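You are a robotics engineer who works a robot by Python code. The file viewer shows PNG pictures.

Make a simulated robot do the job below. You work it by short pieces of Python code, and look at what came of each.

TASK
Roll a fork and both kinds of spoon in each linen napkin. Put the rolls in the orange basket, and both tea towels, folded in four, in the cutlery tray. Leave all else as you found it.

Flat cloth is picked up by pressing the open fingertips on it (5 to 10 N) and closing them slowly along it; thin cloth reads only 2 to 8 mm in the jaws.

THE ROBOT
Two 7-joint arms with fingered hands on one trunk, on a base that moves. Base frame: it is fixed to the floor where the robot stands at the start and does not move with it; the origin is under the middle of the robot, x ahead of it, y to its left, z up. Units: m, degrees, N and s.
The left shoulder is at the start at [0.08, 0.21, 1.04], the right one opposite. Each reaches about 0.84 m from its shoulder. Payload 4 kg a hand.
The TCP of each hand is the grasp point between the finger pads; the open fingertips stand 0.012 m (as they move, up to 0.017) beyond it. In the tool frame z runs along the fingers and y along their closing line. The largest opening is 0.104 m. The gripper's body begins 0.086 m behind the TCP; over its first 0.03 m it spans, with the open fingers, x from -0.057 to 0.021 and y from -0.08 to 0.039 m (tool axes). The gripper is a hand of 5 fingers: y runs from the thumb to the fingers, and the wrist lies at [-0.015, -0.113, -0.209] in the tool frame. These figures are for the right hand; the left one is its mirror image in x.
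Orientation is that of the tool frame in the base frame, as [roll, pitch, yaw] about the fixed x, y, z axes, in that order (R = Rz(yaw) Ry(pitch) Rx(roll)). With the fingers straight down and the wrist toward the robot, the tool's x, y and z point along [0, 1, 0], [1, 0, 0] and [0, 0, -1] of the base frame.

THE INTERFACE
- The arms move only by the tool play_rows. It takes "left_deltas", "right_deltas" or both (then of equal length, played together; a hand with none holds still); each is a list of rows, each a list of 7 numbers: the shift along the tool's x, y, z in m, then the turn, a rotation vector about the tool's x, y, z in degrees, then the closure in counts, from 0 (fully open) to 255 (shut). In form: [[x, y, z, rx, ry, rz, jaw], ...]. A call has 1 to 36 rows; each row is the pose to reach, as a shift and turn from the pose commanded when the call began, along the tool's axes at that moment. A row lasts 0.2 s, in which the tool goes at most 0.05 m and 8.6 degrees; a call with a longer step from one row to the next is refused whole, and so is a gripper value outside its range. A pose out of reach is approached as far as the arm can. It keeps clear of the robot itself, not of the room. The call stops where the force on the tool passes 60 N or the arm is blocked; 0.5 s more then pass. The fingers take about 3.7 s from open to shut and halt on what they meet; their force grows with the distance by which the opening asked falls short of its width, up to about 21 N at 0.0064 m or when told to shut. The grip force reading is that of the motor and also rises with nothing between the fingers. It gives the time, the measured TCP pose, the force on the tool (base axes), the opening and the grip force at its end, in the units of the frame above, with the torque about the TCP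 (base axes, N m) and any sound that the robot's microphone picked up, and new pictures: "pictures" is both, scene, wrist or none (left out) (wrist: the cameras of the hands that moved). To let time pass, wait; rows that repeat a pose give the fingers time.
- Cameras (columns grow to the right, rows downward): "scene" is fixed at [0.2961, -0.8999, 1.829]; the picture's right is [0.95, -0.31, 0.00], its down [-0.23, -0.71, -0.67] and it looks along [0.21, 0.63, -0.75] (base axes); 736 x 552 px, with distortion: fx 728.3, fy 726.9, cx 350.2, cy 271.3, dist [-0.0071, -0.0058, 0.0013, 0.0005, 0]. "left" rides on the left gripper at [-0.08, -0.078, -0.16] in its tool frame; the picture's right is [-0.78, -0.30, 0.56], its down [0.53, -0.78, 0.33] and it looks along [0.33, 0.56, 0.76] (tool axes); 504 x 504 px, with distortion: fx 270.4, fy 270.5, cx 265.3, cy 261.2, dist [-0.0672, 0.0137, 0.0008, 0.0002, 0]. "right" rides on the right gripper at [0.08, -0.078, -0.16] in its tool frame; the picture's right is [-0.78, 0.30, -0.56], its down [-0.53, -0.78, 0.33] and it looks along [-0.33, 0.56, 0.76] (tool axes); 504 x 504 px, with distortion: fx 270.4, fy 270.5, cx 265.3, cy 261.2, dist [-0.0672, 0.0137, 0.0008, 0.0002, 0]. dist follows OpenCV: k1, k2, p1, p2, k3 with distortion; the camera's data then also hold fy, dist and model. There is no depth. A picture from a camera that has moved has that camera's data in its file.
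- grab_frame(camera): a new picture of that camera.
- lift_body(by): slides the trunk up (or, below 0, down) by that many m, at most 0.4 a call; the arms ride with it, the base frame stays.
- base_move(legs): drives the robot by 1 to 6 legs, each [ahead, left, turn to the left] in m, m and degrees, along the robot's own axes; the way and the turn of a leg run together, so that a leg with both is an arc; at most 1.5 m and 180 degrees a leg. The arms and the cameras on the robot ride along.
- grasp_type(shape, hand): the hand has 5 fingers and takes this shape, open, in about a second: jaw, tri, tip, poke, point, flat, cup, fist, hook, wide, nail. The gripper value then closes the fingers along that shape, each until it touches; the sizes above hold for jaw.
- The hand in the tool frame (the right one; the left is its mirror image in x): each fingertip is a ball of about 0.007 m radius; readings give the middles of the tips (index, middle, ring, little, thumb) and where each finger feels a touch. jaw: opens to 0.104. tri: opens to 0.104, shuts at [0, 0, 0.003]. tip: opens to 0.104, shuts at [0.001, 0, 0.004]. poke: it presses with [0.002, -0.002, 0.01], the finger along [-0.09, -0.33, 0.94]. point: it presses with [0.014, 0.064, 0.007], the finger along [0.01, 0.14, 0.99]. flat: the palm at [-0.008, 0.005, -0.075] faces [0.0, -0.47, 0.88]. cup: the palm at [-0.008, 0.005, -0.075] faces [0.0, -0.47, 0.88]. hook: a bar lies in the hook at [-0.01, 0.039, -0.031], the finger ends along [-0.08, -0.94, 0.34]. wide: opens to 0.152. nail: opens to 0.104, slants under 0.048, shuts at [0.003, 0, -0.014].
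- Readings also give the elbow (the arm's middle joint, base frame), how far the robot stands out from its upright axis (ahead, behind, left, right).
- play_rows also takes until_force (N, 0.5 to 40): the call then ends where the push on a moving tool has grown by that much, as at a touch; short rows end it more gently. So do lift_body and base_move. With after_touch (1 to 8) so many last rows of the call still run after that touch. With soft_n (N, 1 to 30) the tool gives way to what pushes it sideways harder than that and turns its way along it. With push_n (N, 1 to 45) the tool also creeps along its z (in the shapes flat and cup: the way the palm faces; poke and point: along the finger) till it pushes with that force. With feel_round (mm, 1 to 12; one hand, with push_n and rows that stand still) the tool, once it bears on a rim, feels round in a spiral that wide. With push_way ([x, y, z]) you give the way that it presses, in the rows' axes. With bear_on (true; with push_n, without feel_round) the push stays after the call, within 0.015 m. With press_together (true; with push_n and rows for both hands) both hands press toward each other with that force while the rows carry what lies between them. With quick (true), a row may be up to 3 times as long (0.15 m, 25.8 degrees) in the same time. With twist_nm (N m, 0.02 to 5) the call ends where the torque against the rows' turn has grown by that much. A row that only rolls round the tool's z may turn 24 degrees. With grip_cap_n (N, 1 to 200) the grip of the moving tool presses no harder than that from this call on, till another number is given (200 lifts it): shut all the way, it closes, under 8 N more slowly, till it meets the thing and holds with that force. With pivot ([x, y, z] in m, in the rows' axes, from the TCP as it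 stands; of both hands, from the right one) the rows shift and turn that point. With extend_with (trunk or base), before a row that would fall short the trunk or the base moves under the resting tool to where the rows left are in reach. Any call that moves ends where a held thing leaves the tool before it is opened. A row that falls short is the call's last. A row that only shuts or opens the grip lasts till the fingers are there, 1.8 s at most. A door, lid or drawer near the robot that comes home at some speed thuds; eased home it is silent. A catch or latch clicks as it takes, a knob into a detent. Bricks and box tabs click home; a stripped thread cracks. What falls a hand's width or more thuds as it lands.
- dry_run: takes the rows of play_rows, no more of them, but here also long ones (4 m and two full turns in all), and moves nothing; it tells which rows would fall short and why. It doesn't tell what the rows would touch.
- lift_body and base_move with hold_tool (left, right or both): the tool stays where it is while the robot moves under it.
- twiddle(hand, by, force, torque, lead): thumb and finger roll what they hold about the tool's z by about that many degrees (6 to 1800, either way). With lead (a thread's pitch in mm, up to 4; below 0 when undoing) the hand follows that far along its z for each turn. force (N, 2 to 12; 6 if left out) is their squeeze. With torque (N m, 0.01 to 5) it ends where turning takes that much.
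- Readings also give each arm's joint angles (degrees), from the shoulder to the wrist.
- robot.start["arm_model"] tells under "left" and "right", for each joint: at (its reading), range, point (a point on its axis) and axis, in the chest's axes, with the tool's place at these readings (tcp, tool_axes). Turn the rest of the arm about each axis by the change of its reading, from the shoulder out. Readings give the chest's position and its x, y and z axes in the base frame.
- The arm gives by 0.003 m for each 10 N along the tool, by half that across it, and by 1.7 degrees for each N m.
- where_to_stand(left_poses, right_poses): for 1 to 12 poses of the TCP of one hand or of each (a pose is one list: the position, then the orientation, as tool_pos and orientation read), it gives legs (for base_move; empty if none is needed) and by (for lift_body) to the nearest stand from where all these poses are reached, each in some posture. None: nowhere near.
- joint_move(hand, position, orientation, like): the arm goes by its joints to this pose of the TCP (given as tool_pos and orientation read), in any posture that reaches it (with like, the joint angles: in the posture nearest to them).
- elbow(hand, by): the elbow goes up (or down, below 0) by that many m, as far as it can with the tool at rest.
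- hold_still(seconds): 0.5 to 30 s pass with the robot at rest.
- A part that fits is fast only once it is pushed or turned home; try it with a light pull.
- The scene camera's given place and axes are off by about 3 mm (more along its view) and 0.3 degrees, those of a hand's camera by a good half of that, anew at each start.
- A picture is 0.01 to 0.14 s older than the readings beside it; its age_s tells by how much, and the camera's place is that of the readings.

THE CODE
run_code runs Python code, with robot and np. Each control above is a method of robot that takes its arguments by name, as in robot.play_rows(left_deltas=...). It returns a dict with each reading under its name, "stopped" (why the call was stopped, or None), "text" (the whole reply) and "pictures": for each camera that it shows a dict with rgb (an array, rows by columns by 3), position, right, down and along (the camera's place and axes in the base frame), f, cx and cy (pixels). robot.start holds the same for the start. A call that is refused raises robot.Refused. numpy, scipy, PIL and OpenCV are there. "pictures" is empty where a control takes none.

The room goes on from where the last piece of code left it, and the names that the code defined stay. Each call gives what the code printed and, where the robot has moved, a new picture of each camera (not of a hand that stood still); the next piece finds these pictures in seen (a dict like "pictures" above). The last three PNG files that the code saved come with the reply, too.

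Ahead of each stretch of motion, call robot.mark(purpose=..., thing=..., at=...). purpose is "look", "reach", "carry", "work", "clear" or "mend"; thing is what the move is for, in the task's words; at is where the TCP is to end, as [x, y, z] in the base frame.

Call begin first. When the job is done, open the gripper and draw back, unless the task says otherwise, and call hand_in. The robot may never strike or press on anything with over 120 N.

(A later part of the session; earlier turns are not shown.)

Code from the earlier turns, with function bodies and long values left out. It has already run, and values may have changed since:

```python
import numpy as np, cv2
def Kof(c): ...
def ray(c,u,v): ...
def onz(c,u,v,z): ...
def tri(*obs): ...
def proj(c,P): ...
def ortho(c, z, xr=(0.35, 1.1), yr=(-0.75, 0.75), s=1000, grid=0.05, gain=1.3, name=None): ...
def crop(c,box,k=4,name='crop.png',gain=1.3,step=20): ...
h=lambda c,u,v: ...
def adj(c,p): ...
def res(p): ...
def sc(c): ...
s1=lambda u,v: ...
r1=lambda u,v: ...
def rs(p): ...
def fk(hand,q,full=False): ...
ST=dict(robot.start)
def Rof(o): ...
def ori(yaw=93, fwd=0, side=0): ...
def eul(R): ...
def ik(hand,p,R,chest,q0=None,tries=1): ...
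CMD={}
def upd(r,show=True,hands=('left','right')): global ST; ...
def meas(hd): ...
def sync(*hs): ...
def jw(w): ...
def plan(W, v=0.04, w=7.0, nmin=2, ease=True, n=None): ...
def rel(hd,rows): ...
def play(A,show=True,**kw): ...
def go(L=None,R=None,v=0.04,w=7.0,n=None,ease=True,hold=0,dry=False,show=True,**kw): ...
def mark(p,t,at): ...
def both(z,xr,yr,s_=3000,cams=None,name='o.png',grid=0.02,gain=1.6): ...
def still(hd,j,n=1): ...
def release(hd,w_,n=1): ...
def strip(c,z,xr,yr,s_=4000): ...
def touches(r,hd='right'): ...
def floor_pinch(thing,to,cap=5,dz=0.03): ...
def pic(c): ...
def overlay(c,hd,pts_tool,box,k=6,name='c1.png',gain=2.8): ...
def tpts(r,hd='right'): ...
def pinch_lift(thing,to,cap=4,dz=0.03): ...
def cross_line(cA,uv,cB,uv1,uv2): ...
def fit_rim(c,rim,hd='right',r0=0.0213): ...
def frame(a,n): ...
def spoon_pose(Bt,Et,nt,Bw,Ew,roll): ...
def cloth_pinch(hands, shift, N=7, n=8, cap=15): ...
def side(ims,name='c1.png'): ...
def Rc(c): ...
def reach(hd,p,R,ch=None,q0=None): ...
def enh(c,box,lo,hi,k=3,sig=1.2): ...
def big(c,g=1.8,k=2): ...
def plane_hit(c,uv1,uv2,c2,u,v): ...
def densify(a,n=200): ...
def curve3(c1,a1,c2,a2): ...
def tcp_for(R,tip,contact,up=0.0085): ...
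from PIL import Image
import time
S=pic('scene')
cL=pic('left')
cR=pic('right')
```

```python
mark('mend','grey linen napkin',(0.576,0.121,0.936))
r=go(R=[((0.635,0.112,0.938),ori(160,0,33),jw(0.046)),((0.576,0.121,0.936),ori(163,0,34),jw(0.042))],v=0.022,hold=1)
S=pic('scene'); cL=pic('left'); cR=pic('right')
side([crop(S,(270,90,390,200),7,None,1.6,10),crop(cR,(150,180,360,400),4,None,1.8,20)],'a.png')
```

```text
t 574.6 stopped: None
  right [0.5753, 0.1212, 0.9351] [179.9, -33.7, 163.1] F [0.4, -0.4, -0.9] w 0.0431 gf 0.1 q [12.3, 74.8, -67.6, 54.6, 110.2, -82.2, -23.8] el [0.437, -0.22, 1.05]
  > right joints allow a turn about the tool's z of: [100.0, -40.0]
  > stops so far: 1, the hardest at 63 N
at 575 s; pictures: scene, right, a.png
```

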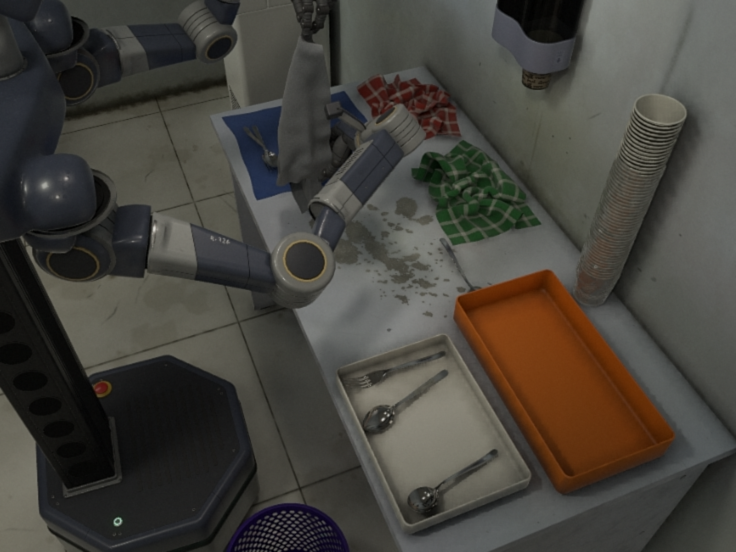

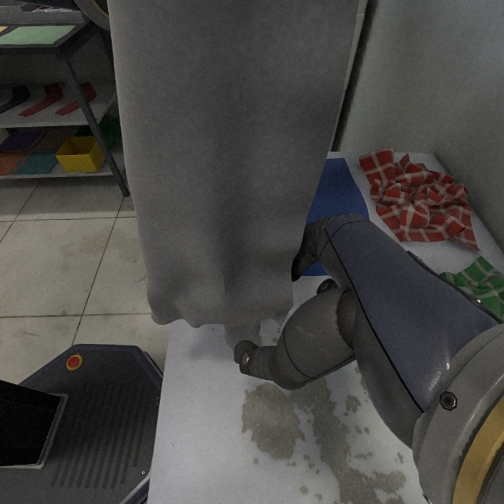

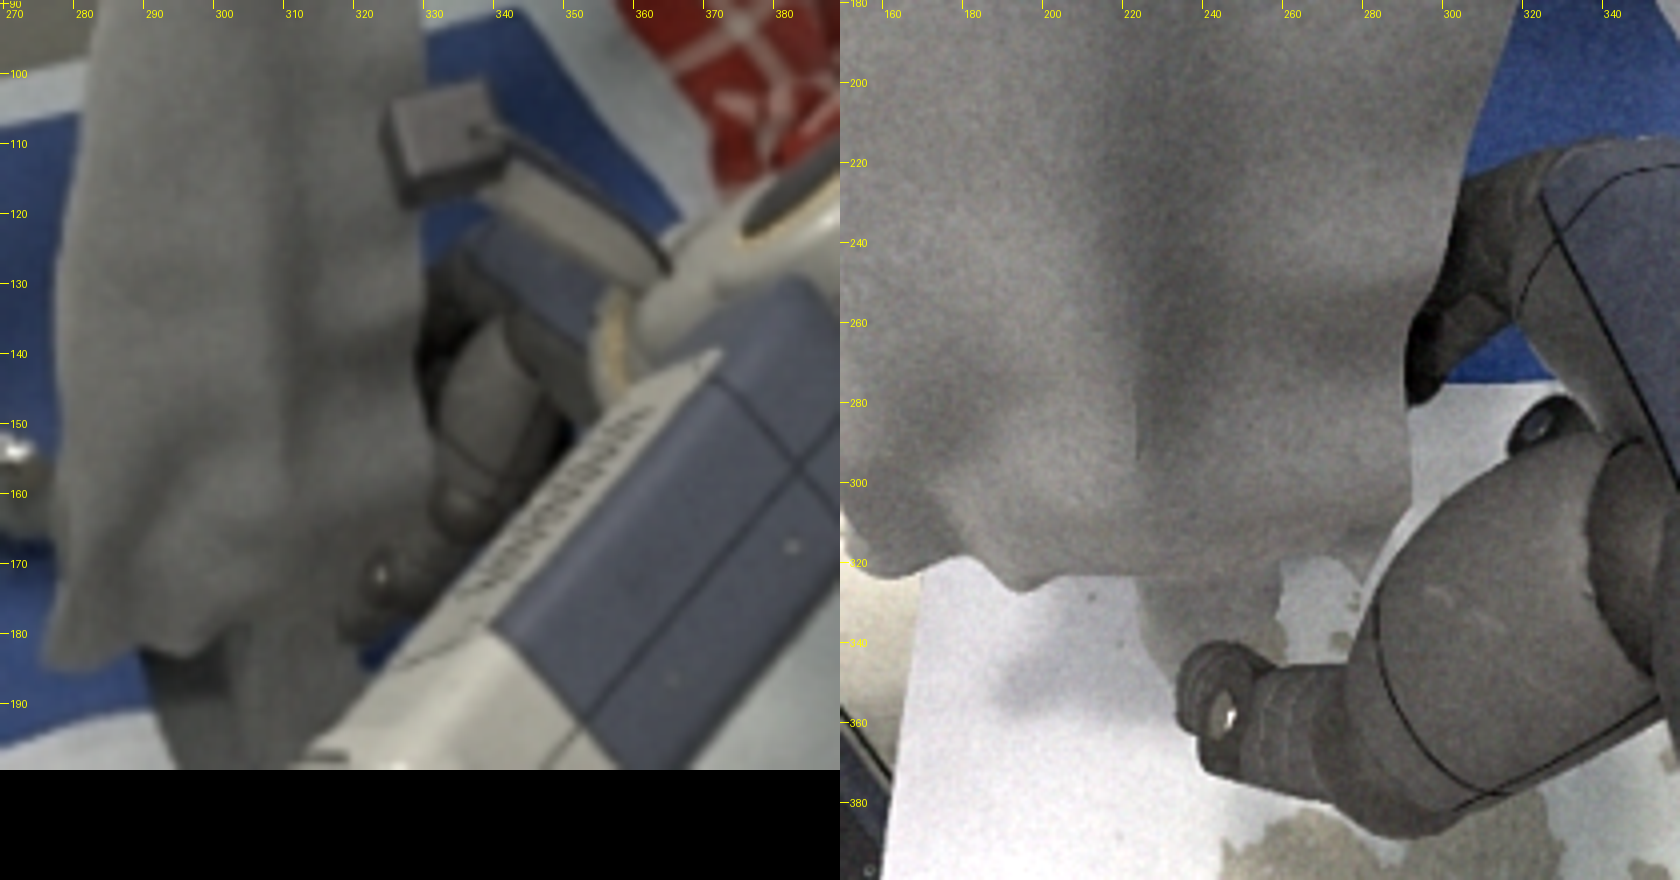

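```python
r=go(R=[((0.575,0.121,0.939),None,255)],n=8,ease=False,hold=3,grip_cap_n=16)
print(r['right_fingertips']); print([l for l in r['text'].split('\n') if 'touch' in l])
S=pic('scene'); cL=pic('left'); cR=pic('right')
side([crop(S,(270,90,390,200),7,None,1.6,10),crop(cR,(150,180,360,400),4,None,1.8,20)],'a.png')
```

```text
t 579.8 stopped: None
  right [0.5744, 0.1205, 0.9386] [179.9, -33.6, 163.1] F [0.2, -0.8, -1.0] w 0.0057 gf 15.9 q [12.6, 75.0, -67.5, 55.1, 110.2, -82.4, -23.3] el [0.437, -0.221, 1.051]
  > left_mean force: [-0.8, 1.23, 1.08]
  > right_mean force: [0.07, -0.59, -0.93]
  > right joints allow a turn about the tool's z of: [90.0, -40.0]
  > stops so far: 1, the hardest at 63 N
[[0.0097, 0.009, 0.0025], [-0.0098, 0.0065, 0.0029], [-0.0254, -0.0044, -0.0648], [-0.0369, -0.0064, -0.0702], [0.0009, -0.0021, 0.0003]]
[]
at 580 s; pictures: scene, right, a.png
```

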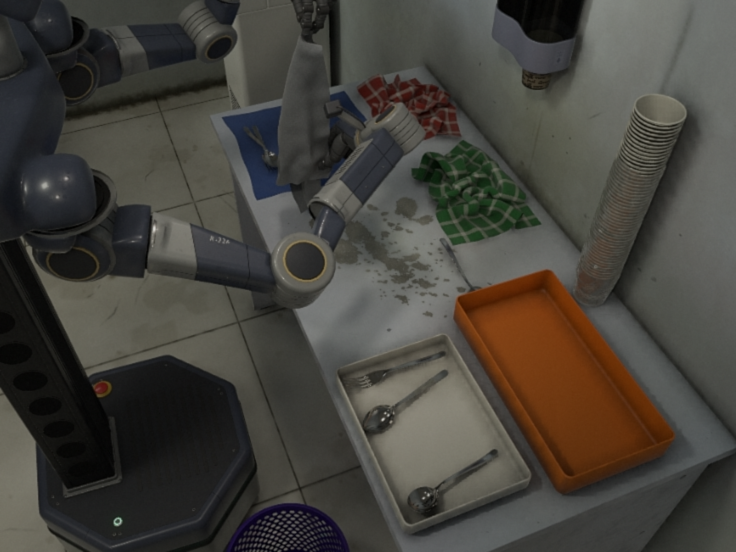

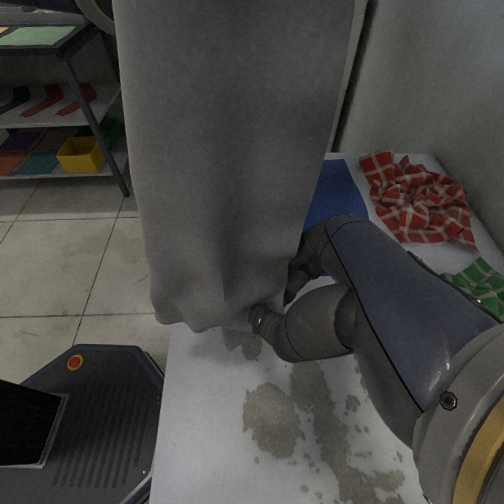

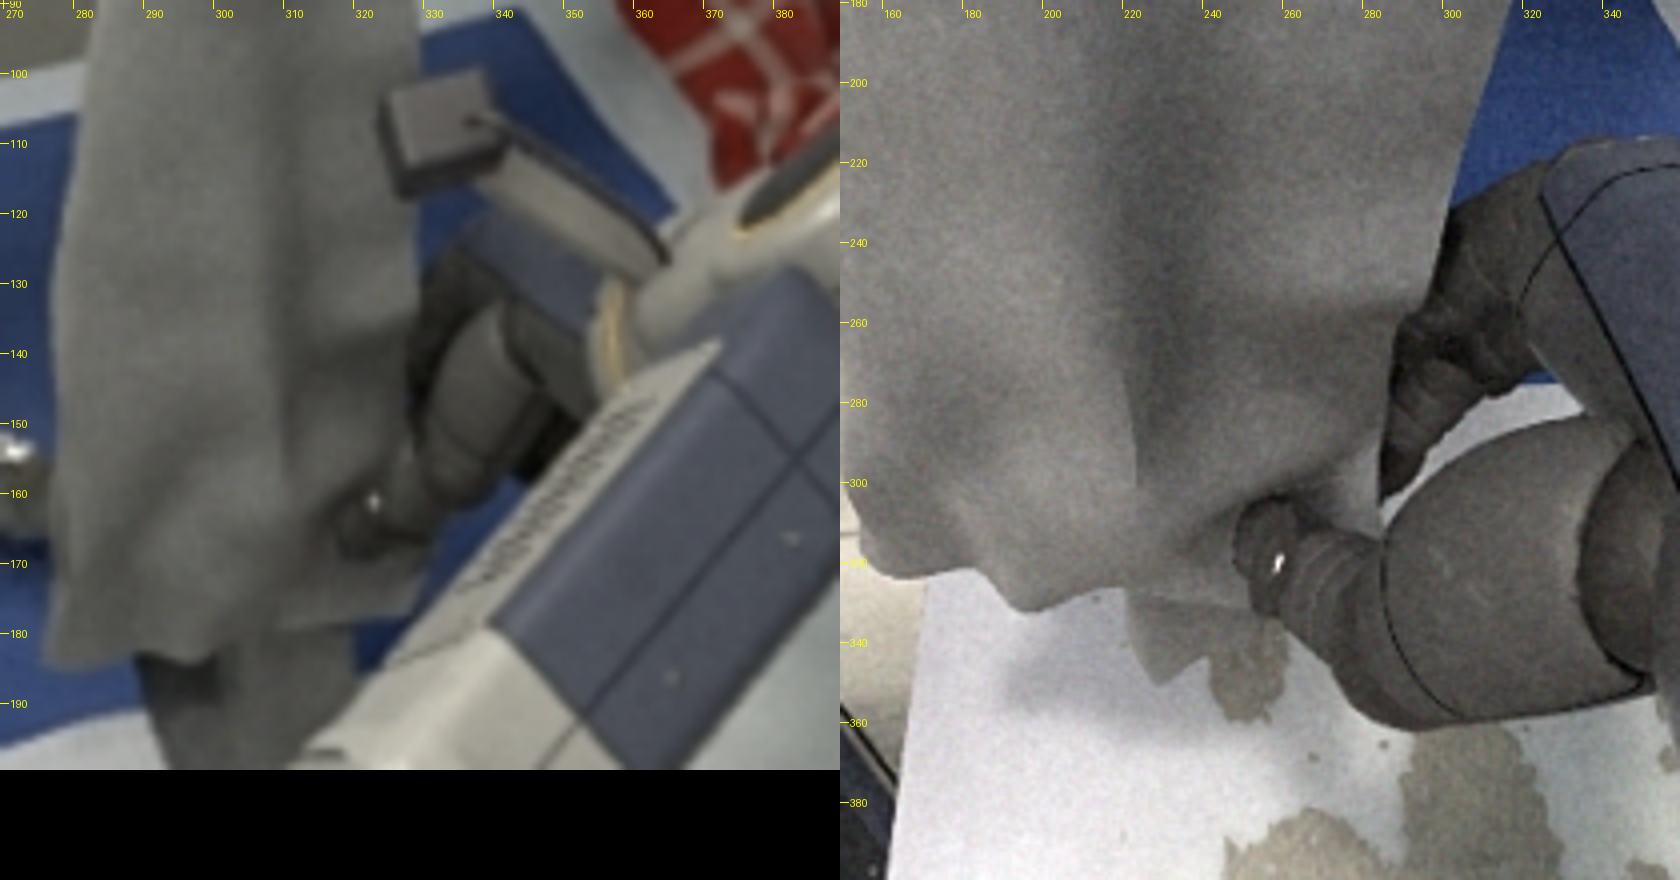

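```python
def unit(v): v=np.array(v,float); return v/np.linalg.norm(v)
def pair(keys,sub=1):
    # keys: (mid, dir left->right, dist, RL, RR) -> waypoint lists
    Lw=[];Rw=[]
    for m,d,D,RL_,RR_ in keys:
        m=np.array(m,float);d=unit(d)
        Lw.append((m-d*D/2,RL_,None));Rw.append((m+d*D/2,RR_,None))
    return Lw,Rw
sync()
Lw,Rw=pair([((0.565,0.13,1.075),(0.20,-0.40,-0.9),0.255,ori(30,20,-12),ori(148,2,26)),
            ((0.54,0.115,1.085),(0.28,-0.72,-0.62),0.252,ori(45,18,-13),ori(130,4,16)),
            ((0.505,0.105,1.09),(0.2,-0.93,-0.3),0.252,ori(60,16,-14),ori(114,6,7)),
            ((0.47,0.10,1.09),(0.05,-1,0),0.256,ori(74,14,-14),ori(100,8,0))])
print(reach('left',Lw[-1][0],Lw[-1][1]),reach('right',Rw[-1][0],Rw[-1][1]))
mark('mend','grey linen napkin',Rw[-1][0])
r=go(L=Lw,R=Rw,v=0.025,w=6,hold=2)
time.sleep(1)
S=pic('scene'); cL=pic('left'); cR=pic('right')
crop(S,(170,40,440,340),4,'s.png',1.5)
side([crop(cL,(0,0,504,504),2,None,1.4,40).resize((880,880)),crop(cR,(0,0,504,504),2,None,1.6,40).resize((880,880))],'h.png')
```

```text
([72, 83, -48, 131, 88, -80, 45], np.float64(0.0), 16, [0.24, 0.57, 1.09]) ([46, 107, -57, 125, 80, -93, 71], np.float64(0.0), 17, [0.35, -0.36, 1.21])
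t 583.9 stopped: None
  left [0.4639, 0.2275, 1.0892] [165.5, 13.5, 70.5] F [0.4, 0.9, 0.6] w 0.0011 gf 20.4 q [56.5, 69.9, -34.7, 131.0, 78.9, -99.6, 42.6] el [0.302, 0.516, 1.018]
  right [0.4767, -0.0278, 1.0898] [172.0, 0.0, 99.9] F [0.2, 0.1, -1.6] w 0.0055 gf 15.8 q [41.7, 101.4, -53.9, 125.3, 76.3, -100.3, 70.6] el [0.371, -0.35, 1.185]
  > left_mean force: [0.21, 0.87, 0.48]
  > right_mean force: [0.06, -0.03, -1.5]
  > left joints allow a turn about the tool's z of: [150.0, -50.0]
  > right joints allow a turn about the tool's z of: [0.0, -160.0]
  > stops so far: 1, the hardest at 63 N
at 585 s; pictures: scene, right, left, s.png, h.png
```

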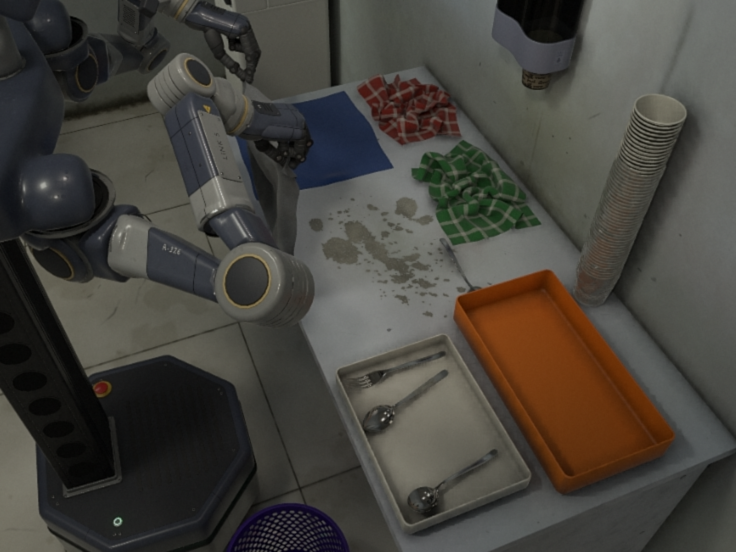

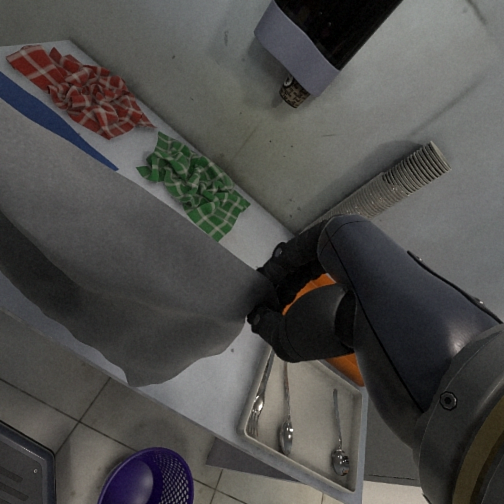

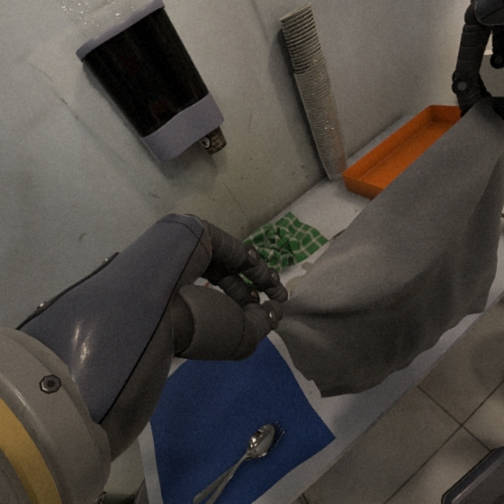

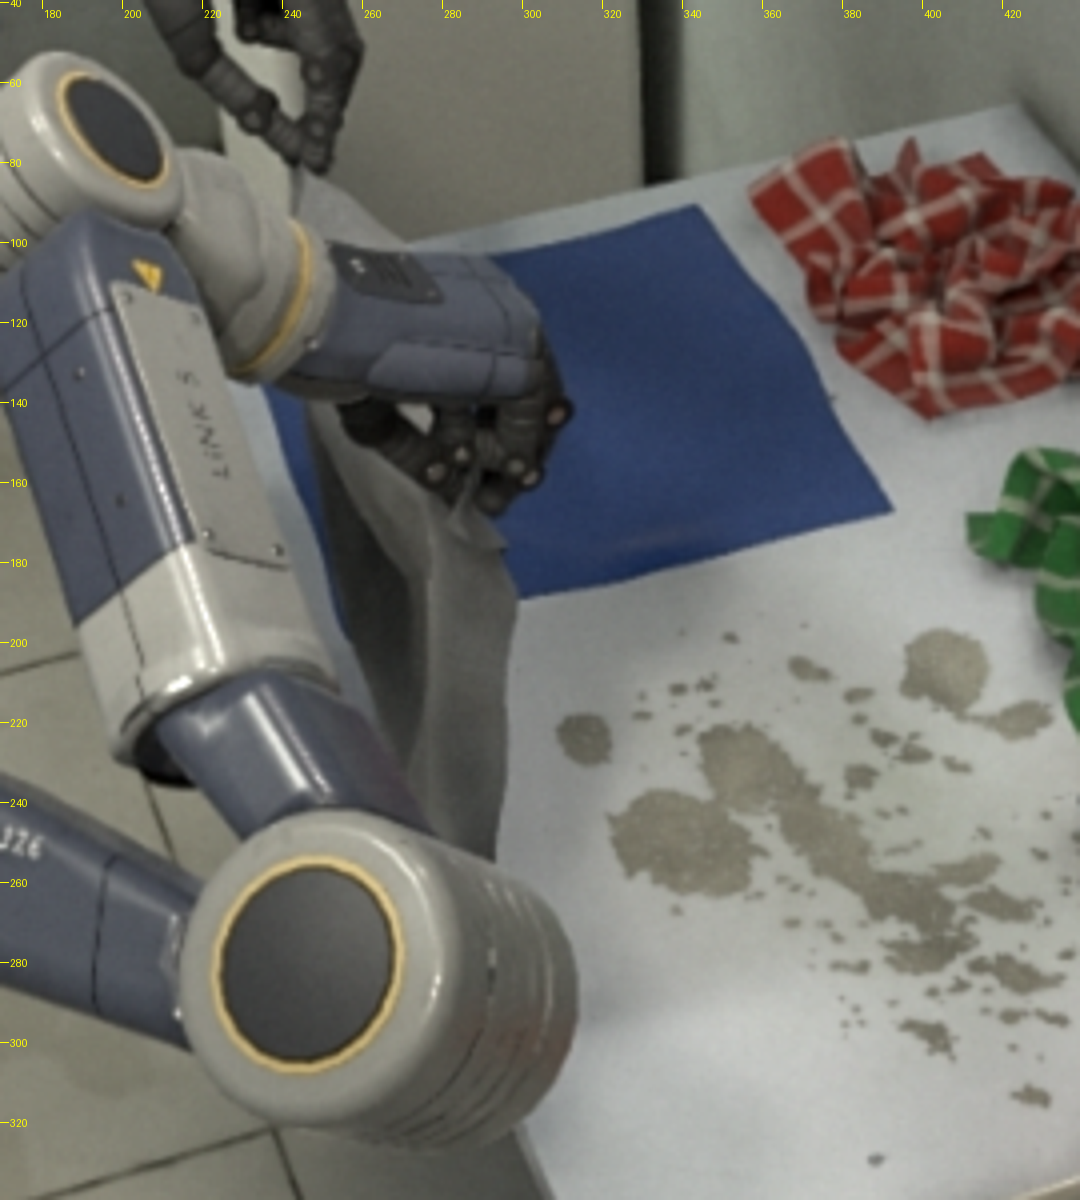

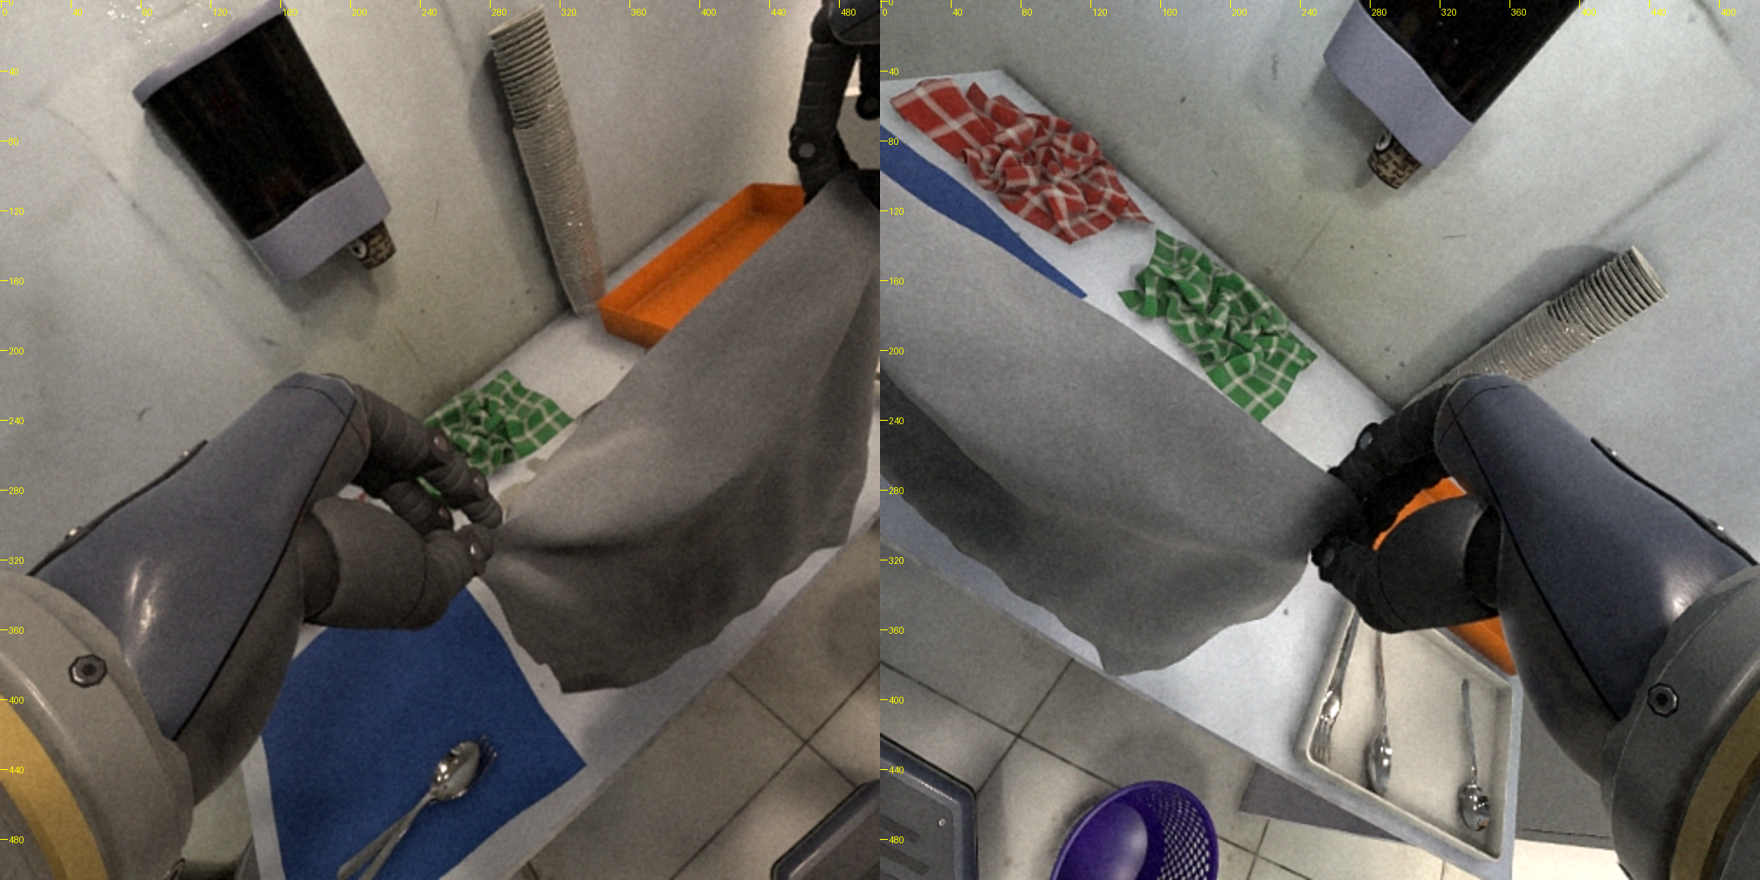

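```python
d_=(0.05,-1,0)
Lw,Rw=pair([((0.432,0.092,1.055),d_,0.257,ori(75,12,-14),ori(100,6,3)),
            ((0.445,0.088,0.985),d_,0.258,ori(76,12,-13),ori(100,5,5)),
            ((0.55,0.086,0.885),d_,0.26,ori(78,12,-11),ori(99,2,6)),
            ((0.67,0.086,0.805),d_,0.262,ori(80,11,-9),ori(98,-2,6)),
            ((0.752,0.087,0.777),d_,0.264,ori(82,10,-8),ori(97,-5,6))])
r=go(L=Lw,R=Rw,v=0.03,dry=True)
```

```text
19 rows; every row is in reach
left fingertips at the last pose, as now bent (base frame): [[0.757, 0.208, 0.776], [0.75, 0.23, 0.776], [0.737, 0.257, 0.838], [0.736, 0.269, 0.841], [0.749, 0.218, 0.778]]
right fingertips at the last pose, as now bent (base frame): [[0.766, -0.034, 0.773], [0.765, -0.053, 0.773], [0.764, -0.075, 0.838], [0.763, -0.088, 0.842], [0.756, -0.042, 0.777]]
at 587 s; pictures: scene
```

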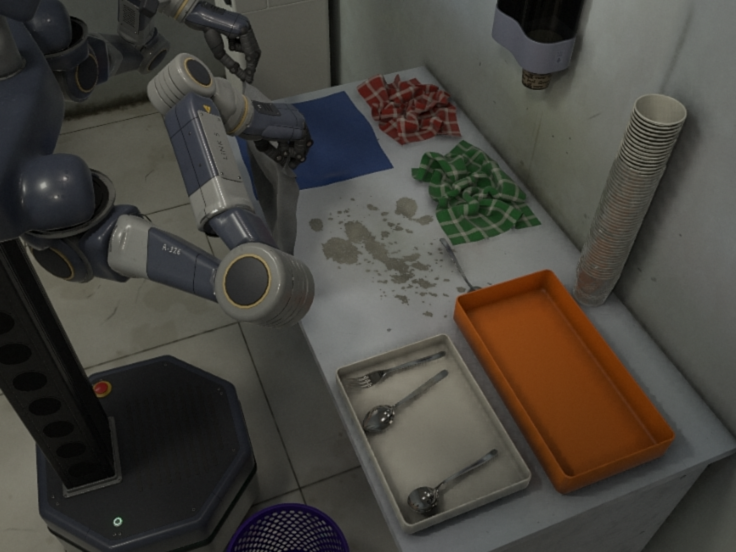

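```python
mark('mend','grey linen napkin',Rw[-1][0])
r=go(L=Lw,R=Rw,v=0.025,w=6)
time.sleep(0.5)
S=pic('scene'); cL=pic('left'); cR=pic('right')
both(0.752,(0.40,0.86),(-0.20,0.34),1500,[S,cL,cR],'o.png')
```

```text
t 592.0 stopped: None
  left [0.7476, 0.2197, 0.7775] [169.7, 7.8, 80.4] F [-0.4, 0.5, 1.4] w 0.0011 gf 20.4 q [33.2, 49.4, -65.3, 67.2, 36.2, -44.8, 20.4] el [0.335, 0.416, 0.935]
  right [0.758, -0.0437, 0.7766] [-174.9, -6.2, 96.6] F [0.3, -0.8, -0.5] w 0.0055 gf 16.0 q [20.8, 71.4, -87.3, 50.2, 63.9, -48.8, 30.0] el [0.419, -0.26, 1.04]
  > left joints allow a turn about the tool's z of: [80.0, -110.0]
  > right joints allow a turn about the tool's z of: [70.0, -50.0]
  > stops so far: 1, the hardest at 63 N
at 593 s; pictures: scene, right, left
```

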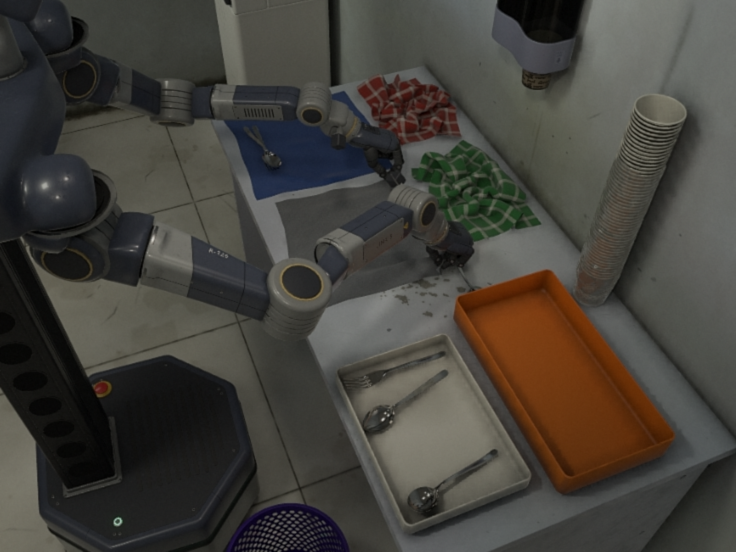

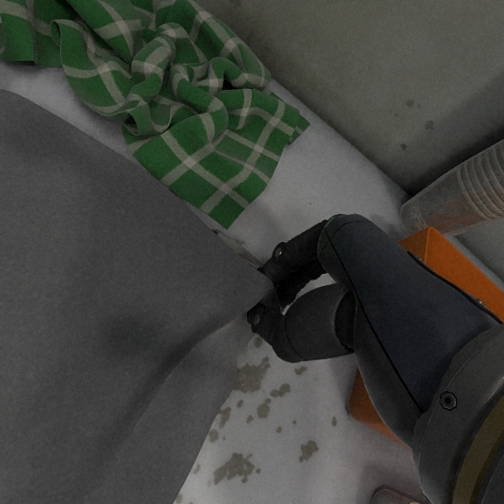

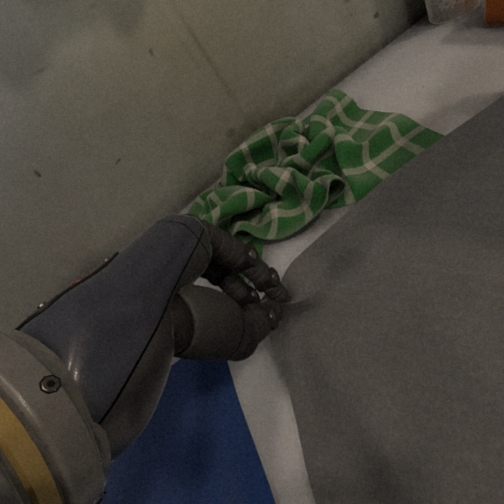

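```python
both(0.752,(0.40,0.86),(-0.24,0.34),1500,[S,cR],'o.png')
print(Image.open('o.png').size)
crop(S,(250,150,500,330),6,'s.png',1.6)
```

```text
(870, 1380)
at 593 s; pictures: o.png, s.png
```

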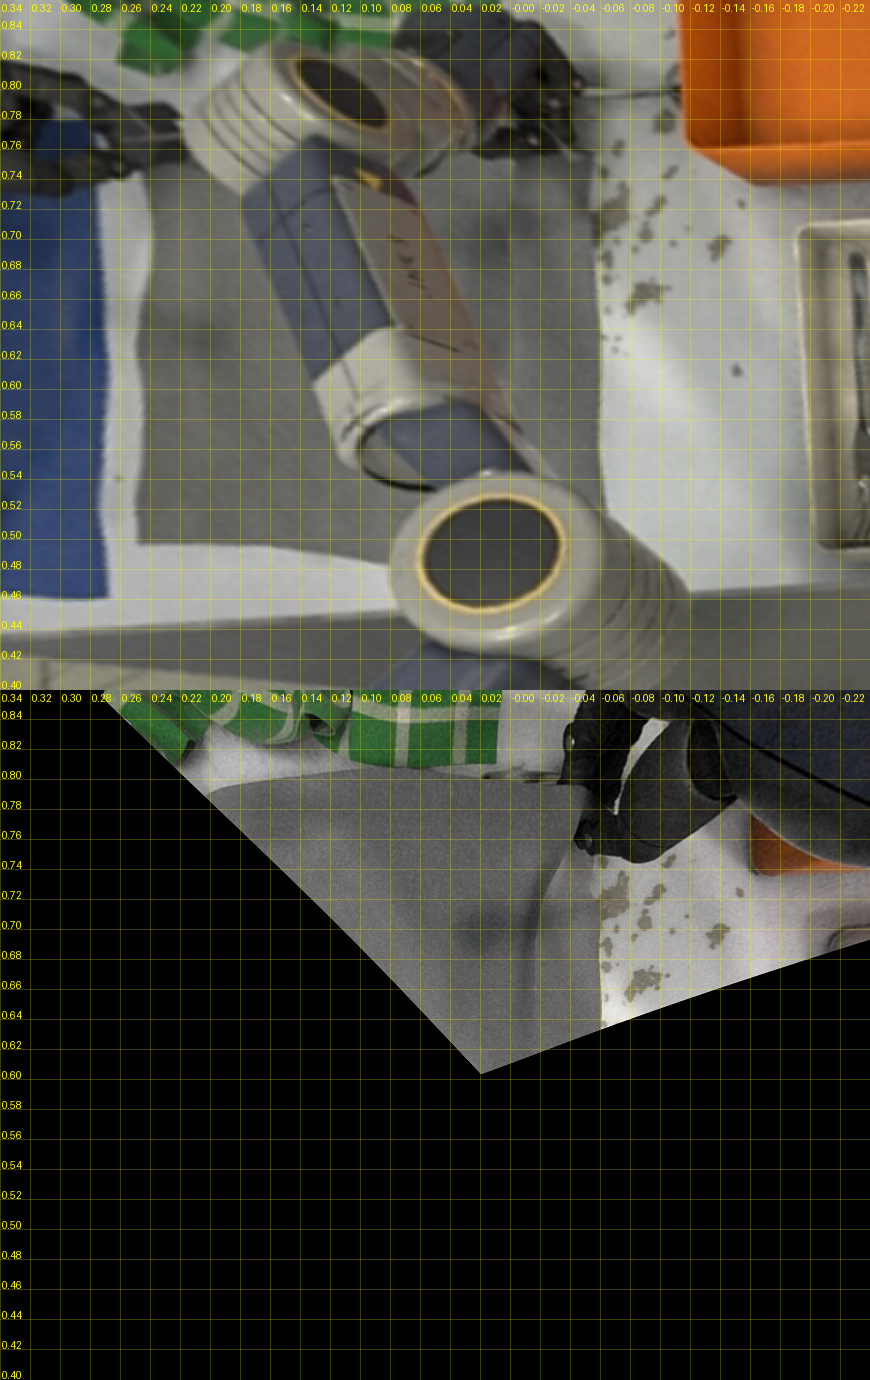

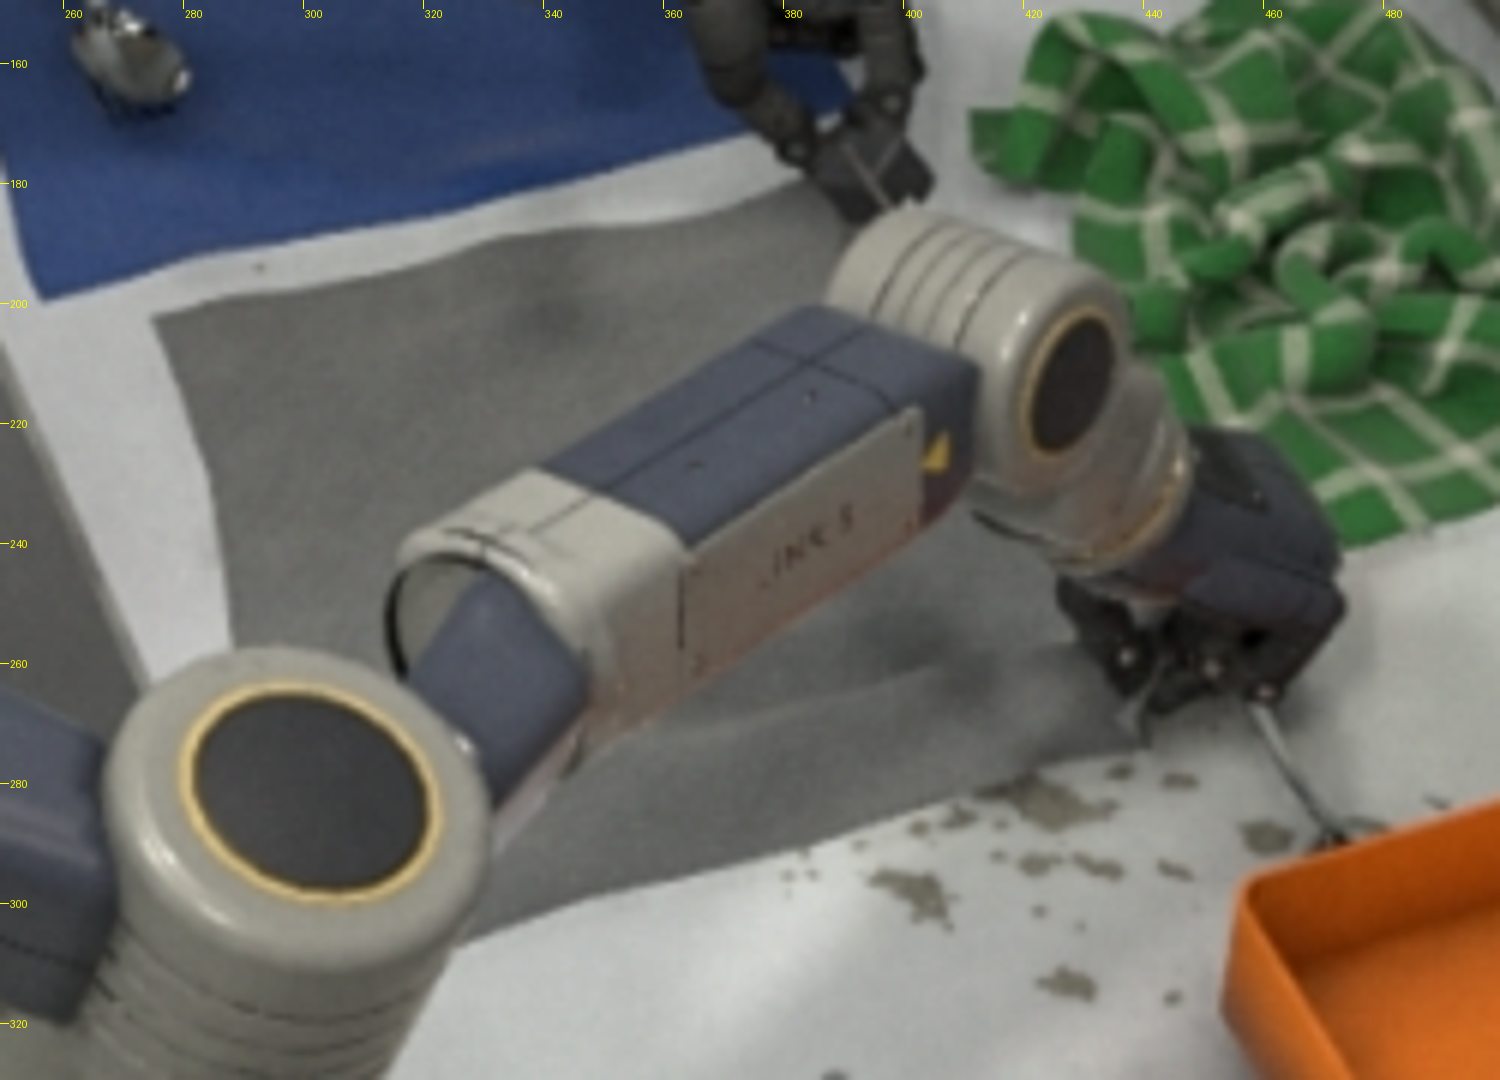

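```python
both(0.757,(0.47,0.74),(-0.55,-0.18),3500,[S],'o.png')
```

```text
at 593 s; pictures: o.png
```

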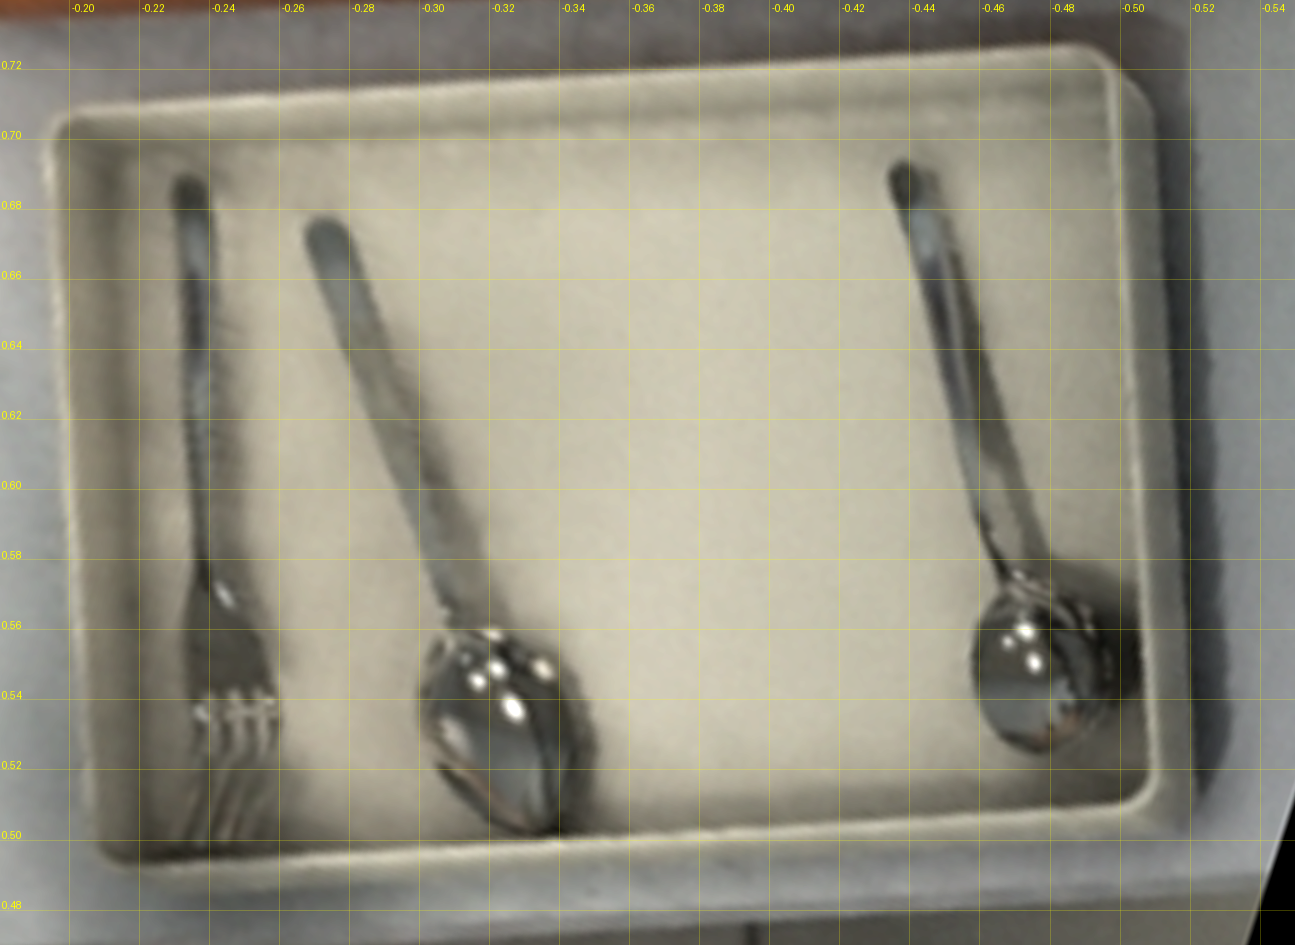

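```python
sync()
pl,pr=CMD['left'][0],CMD['right'][0]
mark('clear','grey linen napkin',(0.66,-0.17,0.87))
r=go(L=[(pl+[0.002,0.003,0],None,jw(0.034))],R=[(pr+[0.004,-0.003,0],None,jw(0.034))],n=5,ease=False,show=False)
r=go(L=[(pl+[0.008,0.012,0.035],None,jw(0.04)),((0.745,0.25,0.87),ori(85,8,-6),jw(0.04))],
     R=[(pr+[0.006,-0.016,0.04],None,jw(0.034)),((0.66,-0.17,0.87),ori(93,0,0),jw(0.022))],v=0.03)
S=pic('scene'); cL=pic('left'); cR=pic('right')
both(0.752,(0.42,0.86),(-0.30,0.34),1500,[S,cL],'o.png')
crop(S,(340,100,440,200),9,'s.png',1.9,10)
```

```text
t 597.4 stopped: None
  left [0.7446, 0.2504, 0.8699] [171.9, 5.9, 84.5] F [-1.1, -0.6, -0.1] w 0.0392 gf 0.1 q [35.7, 58.6, -62.3, 75.2, 39.1, -60.5, 25.1] el [0.353, 0.441, 0.973]
  right [0.6596, -0.1701, 0.8695] [-179.8, -0.1, 93.0] F [0.7, 0.6, 0.3] w 0.0222 gf 0.0 q [53.7, 78.9, -90.7, 91.1, 55.6, -59.9, 41.1] el [0.319, -0.39, 1.079]
  > left joints allow a turn about the tool's z of: [90.0, -110.0]
  > right joints allow a turn about the tool's z of: [150.0, -130.0]
  > stops so far: 1, the hardest at 63 N
at 597 s; pictures: scene, right, left, o.png, s.png
```

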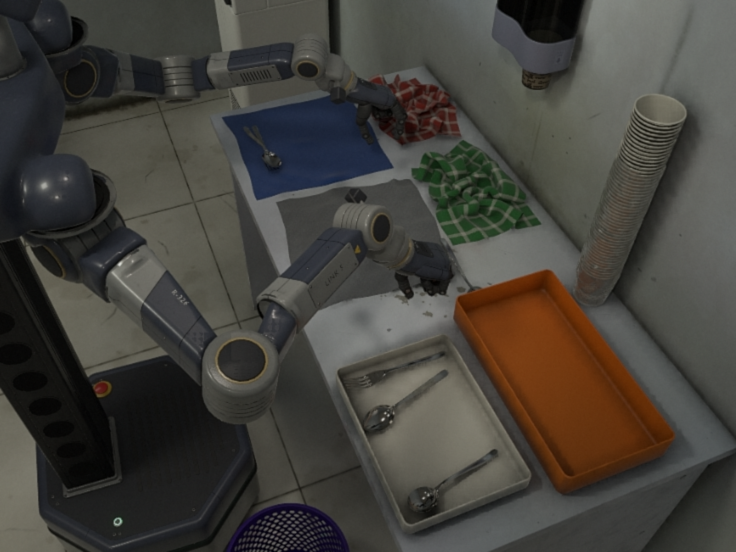

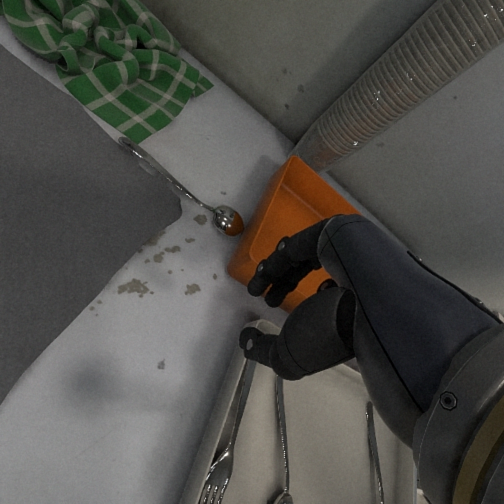

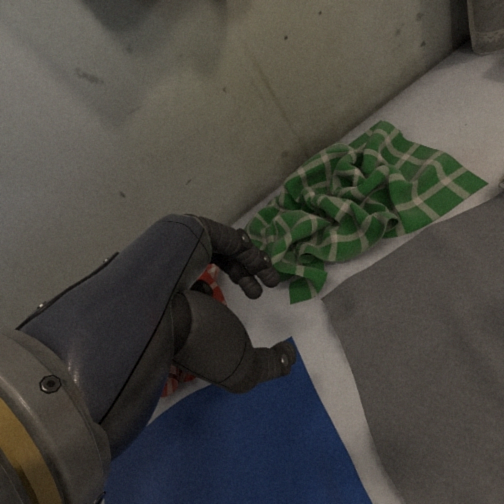

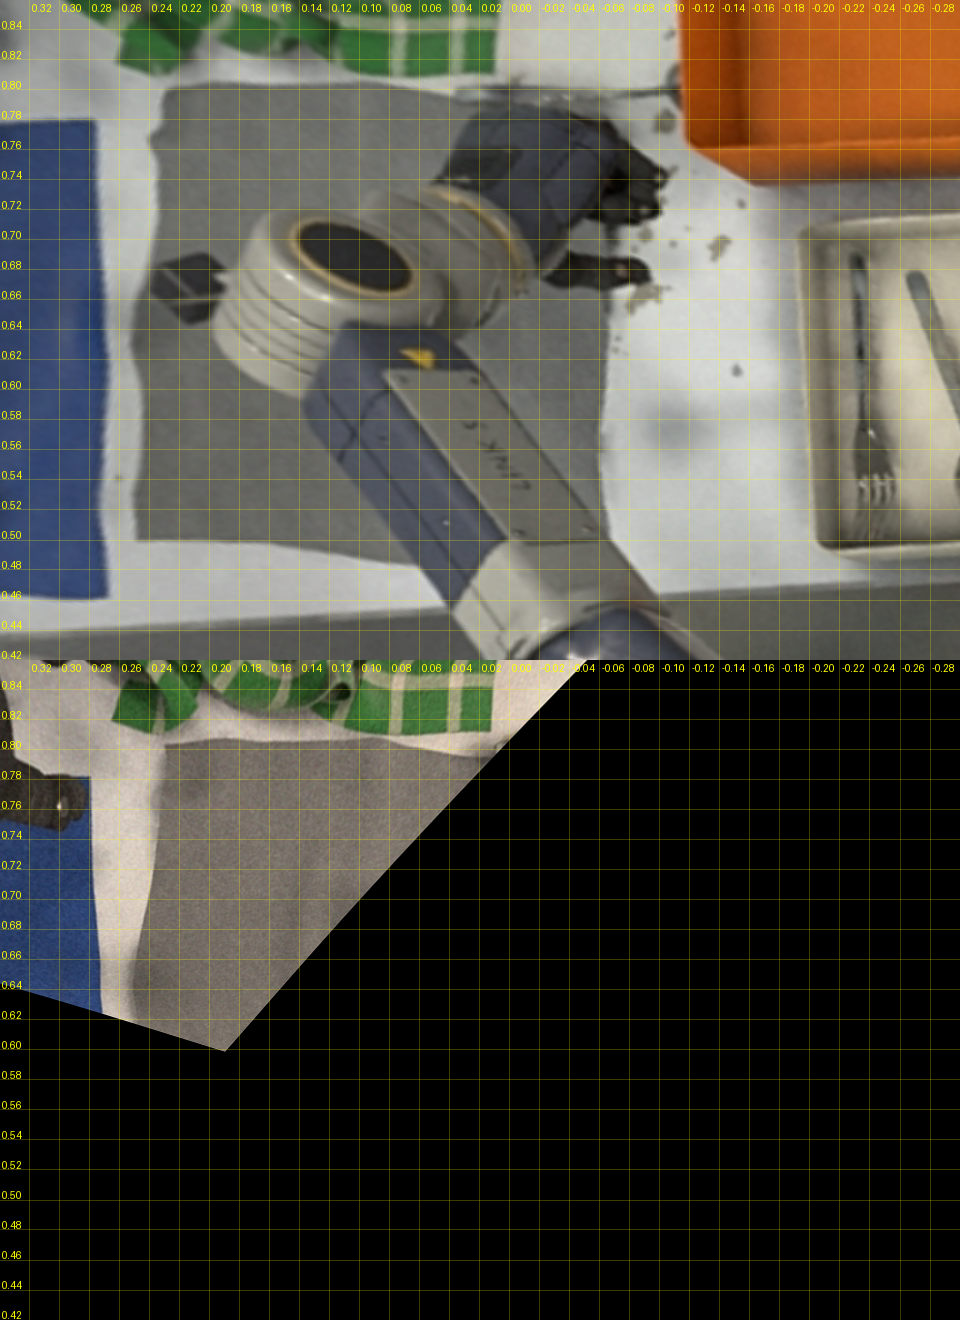

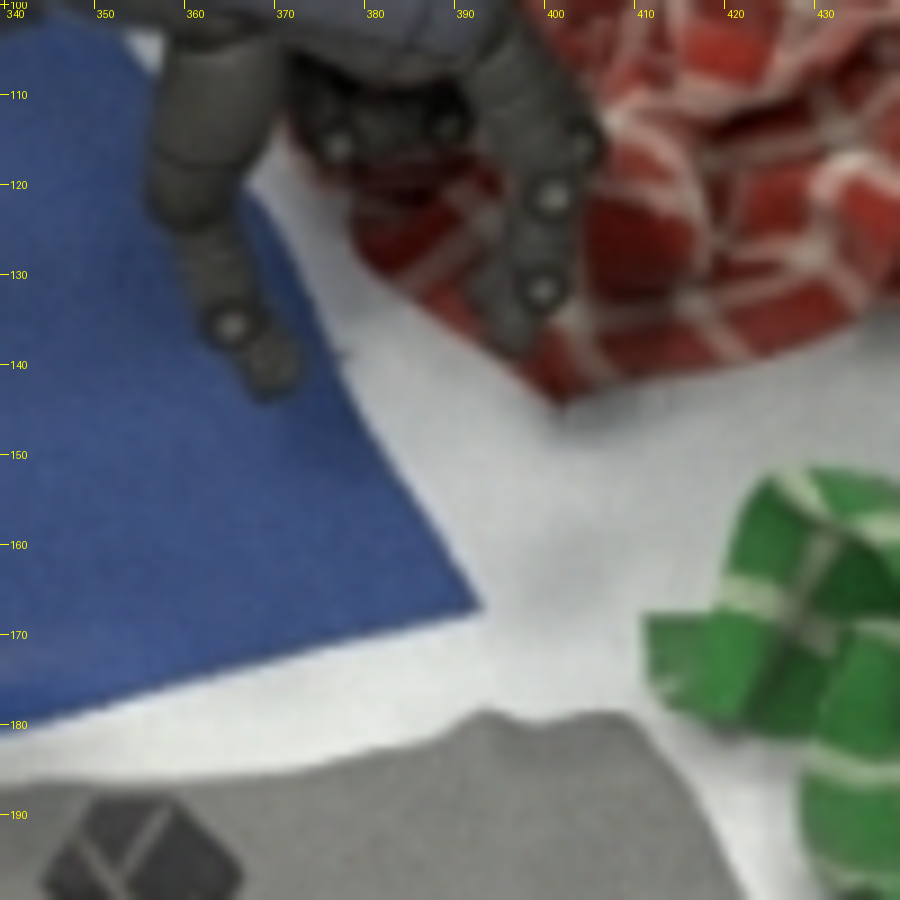

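```python
def intool(c,u,v,hd,x0):
    p,R=meas(hd);o,d=ray(c,u,v);o=R.inv().apply(o-p);d=R.inv().apply(d);return (o+d*(x0-o[0])/d[0]).round(4)
print(ST['left_fingertips'])
for uv in [(369.5,141),(365.3,135.7),(361,122)]:print('thumb',intool(S,*uv,'left',0.0 if uv[0]!=365.3 else -0.007))
for uv in [(396.5,136.5),(399.8,131.6),(401,121.3),(395,106)]:print('index',intool(S,*uv,'left',-0.009 if uv[1] in (136.5,106) else -0.016))
side([crop(S,(325,325,465,410),6,None,1.3,10),crop(cR,(180,310,310,504),5,None,2.0,10)],'a.png')
both(0.784,(0.48,0.74),(-0.32,-0.18),3500,[S,cR],'o.png')
both(0.767,(0.48,0.74),(-0.32,-0.18),3500,[S,cR],'o2.png')
```

```text
[[-0.0086, 0.0272, 0.004], [0.0088, 0.027, 0.004], [0.0249, -0.0068, -0.0548], [0.0368, -0.0082, -0.0617], [0.0015, -0.0283, 0.0039]]
thumb [ 0.     -0.0323  0.0039]
thumb [-0.007  -0.0401 -0.0164]
thumb [ 0.     -0.0429 -0.0469]
index [-0.009   0.0245  0.0044]
index [-0.016   0.0316 -0.0102]
index [-0.016  0.037 -0.034]
index [-0.009   0.0304 -0.0687]
at 597 s; pictures: a.png, o.png, o2.png
```

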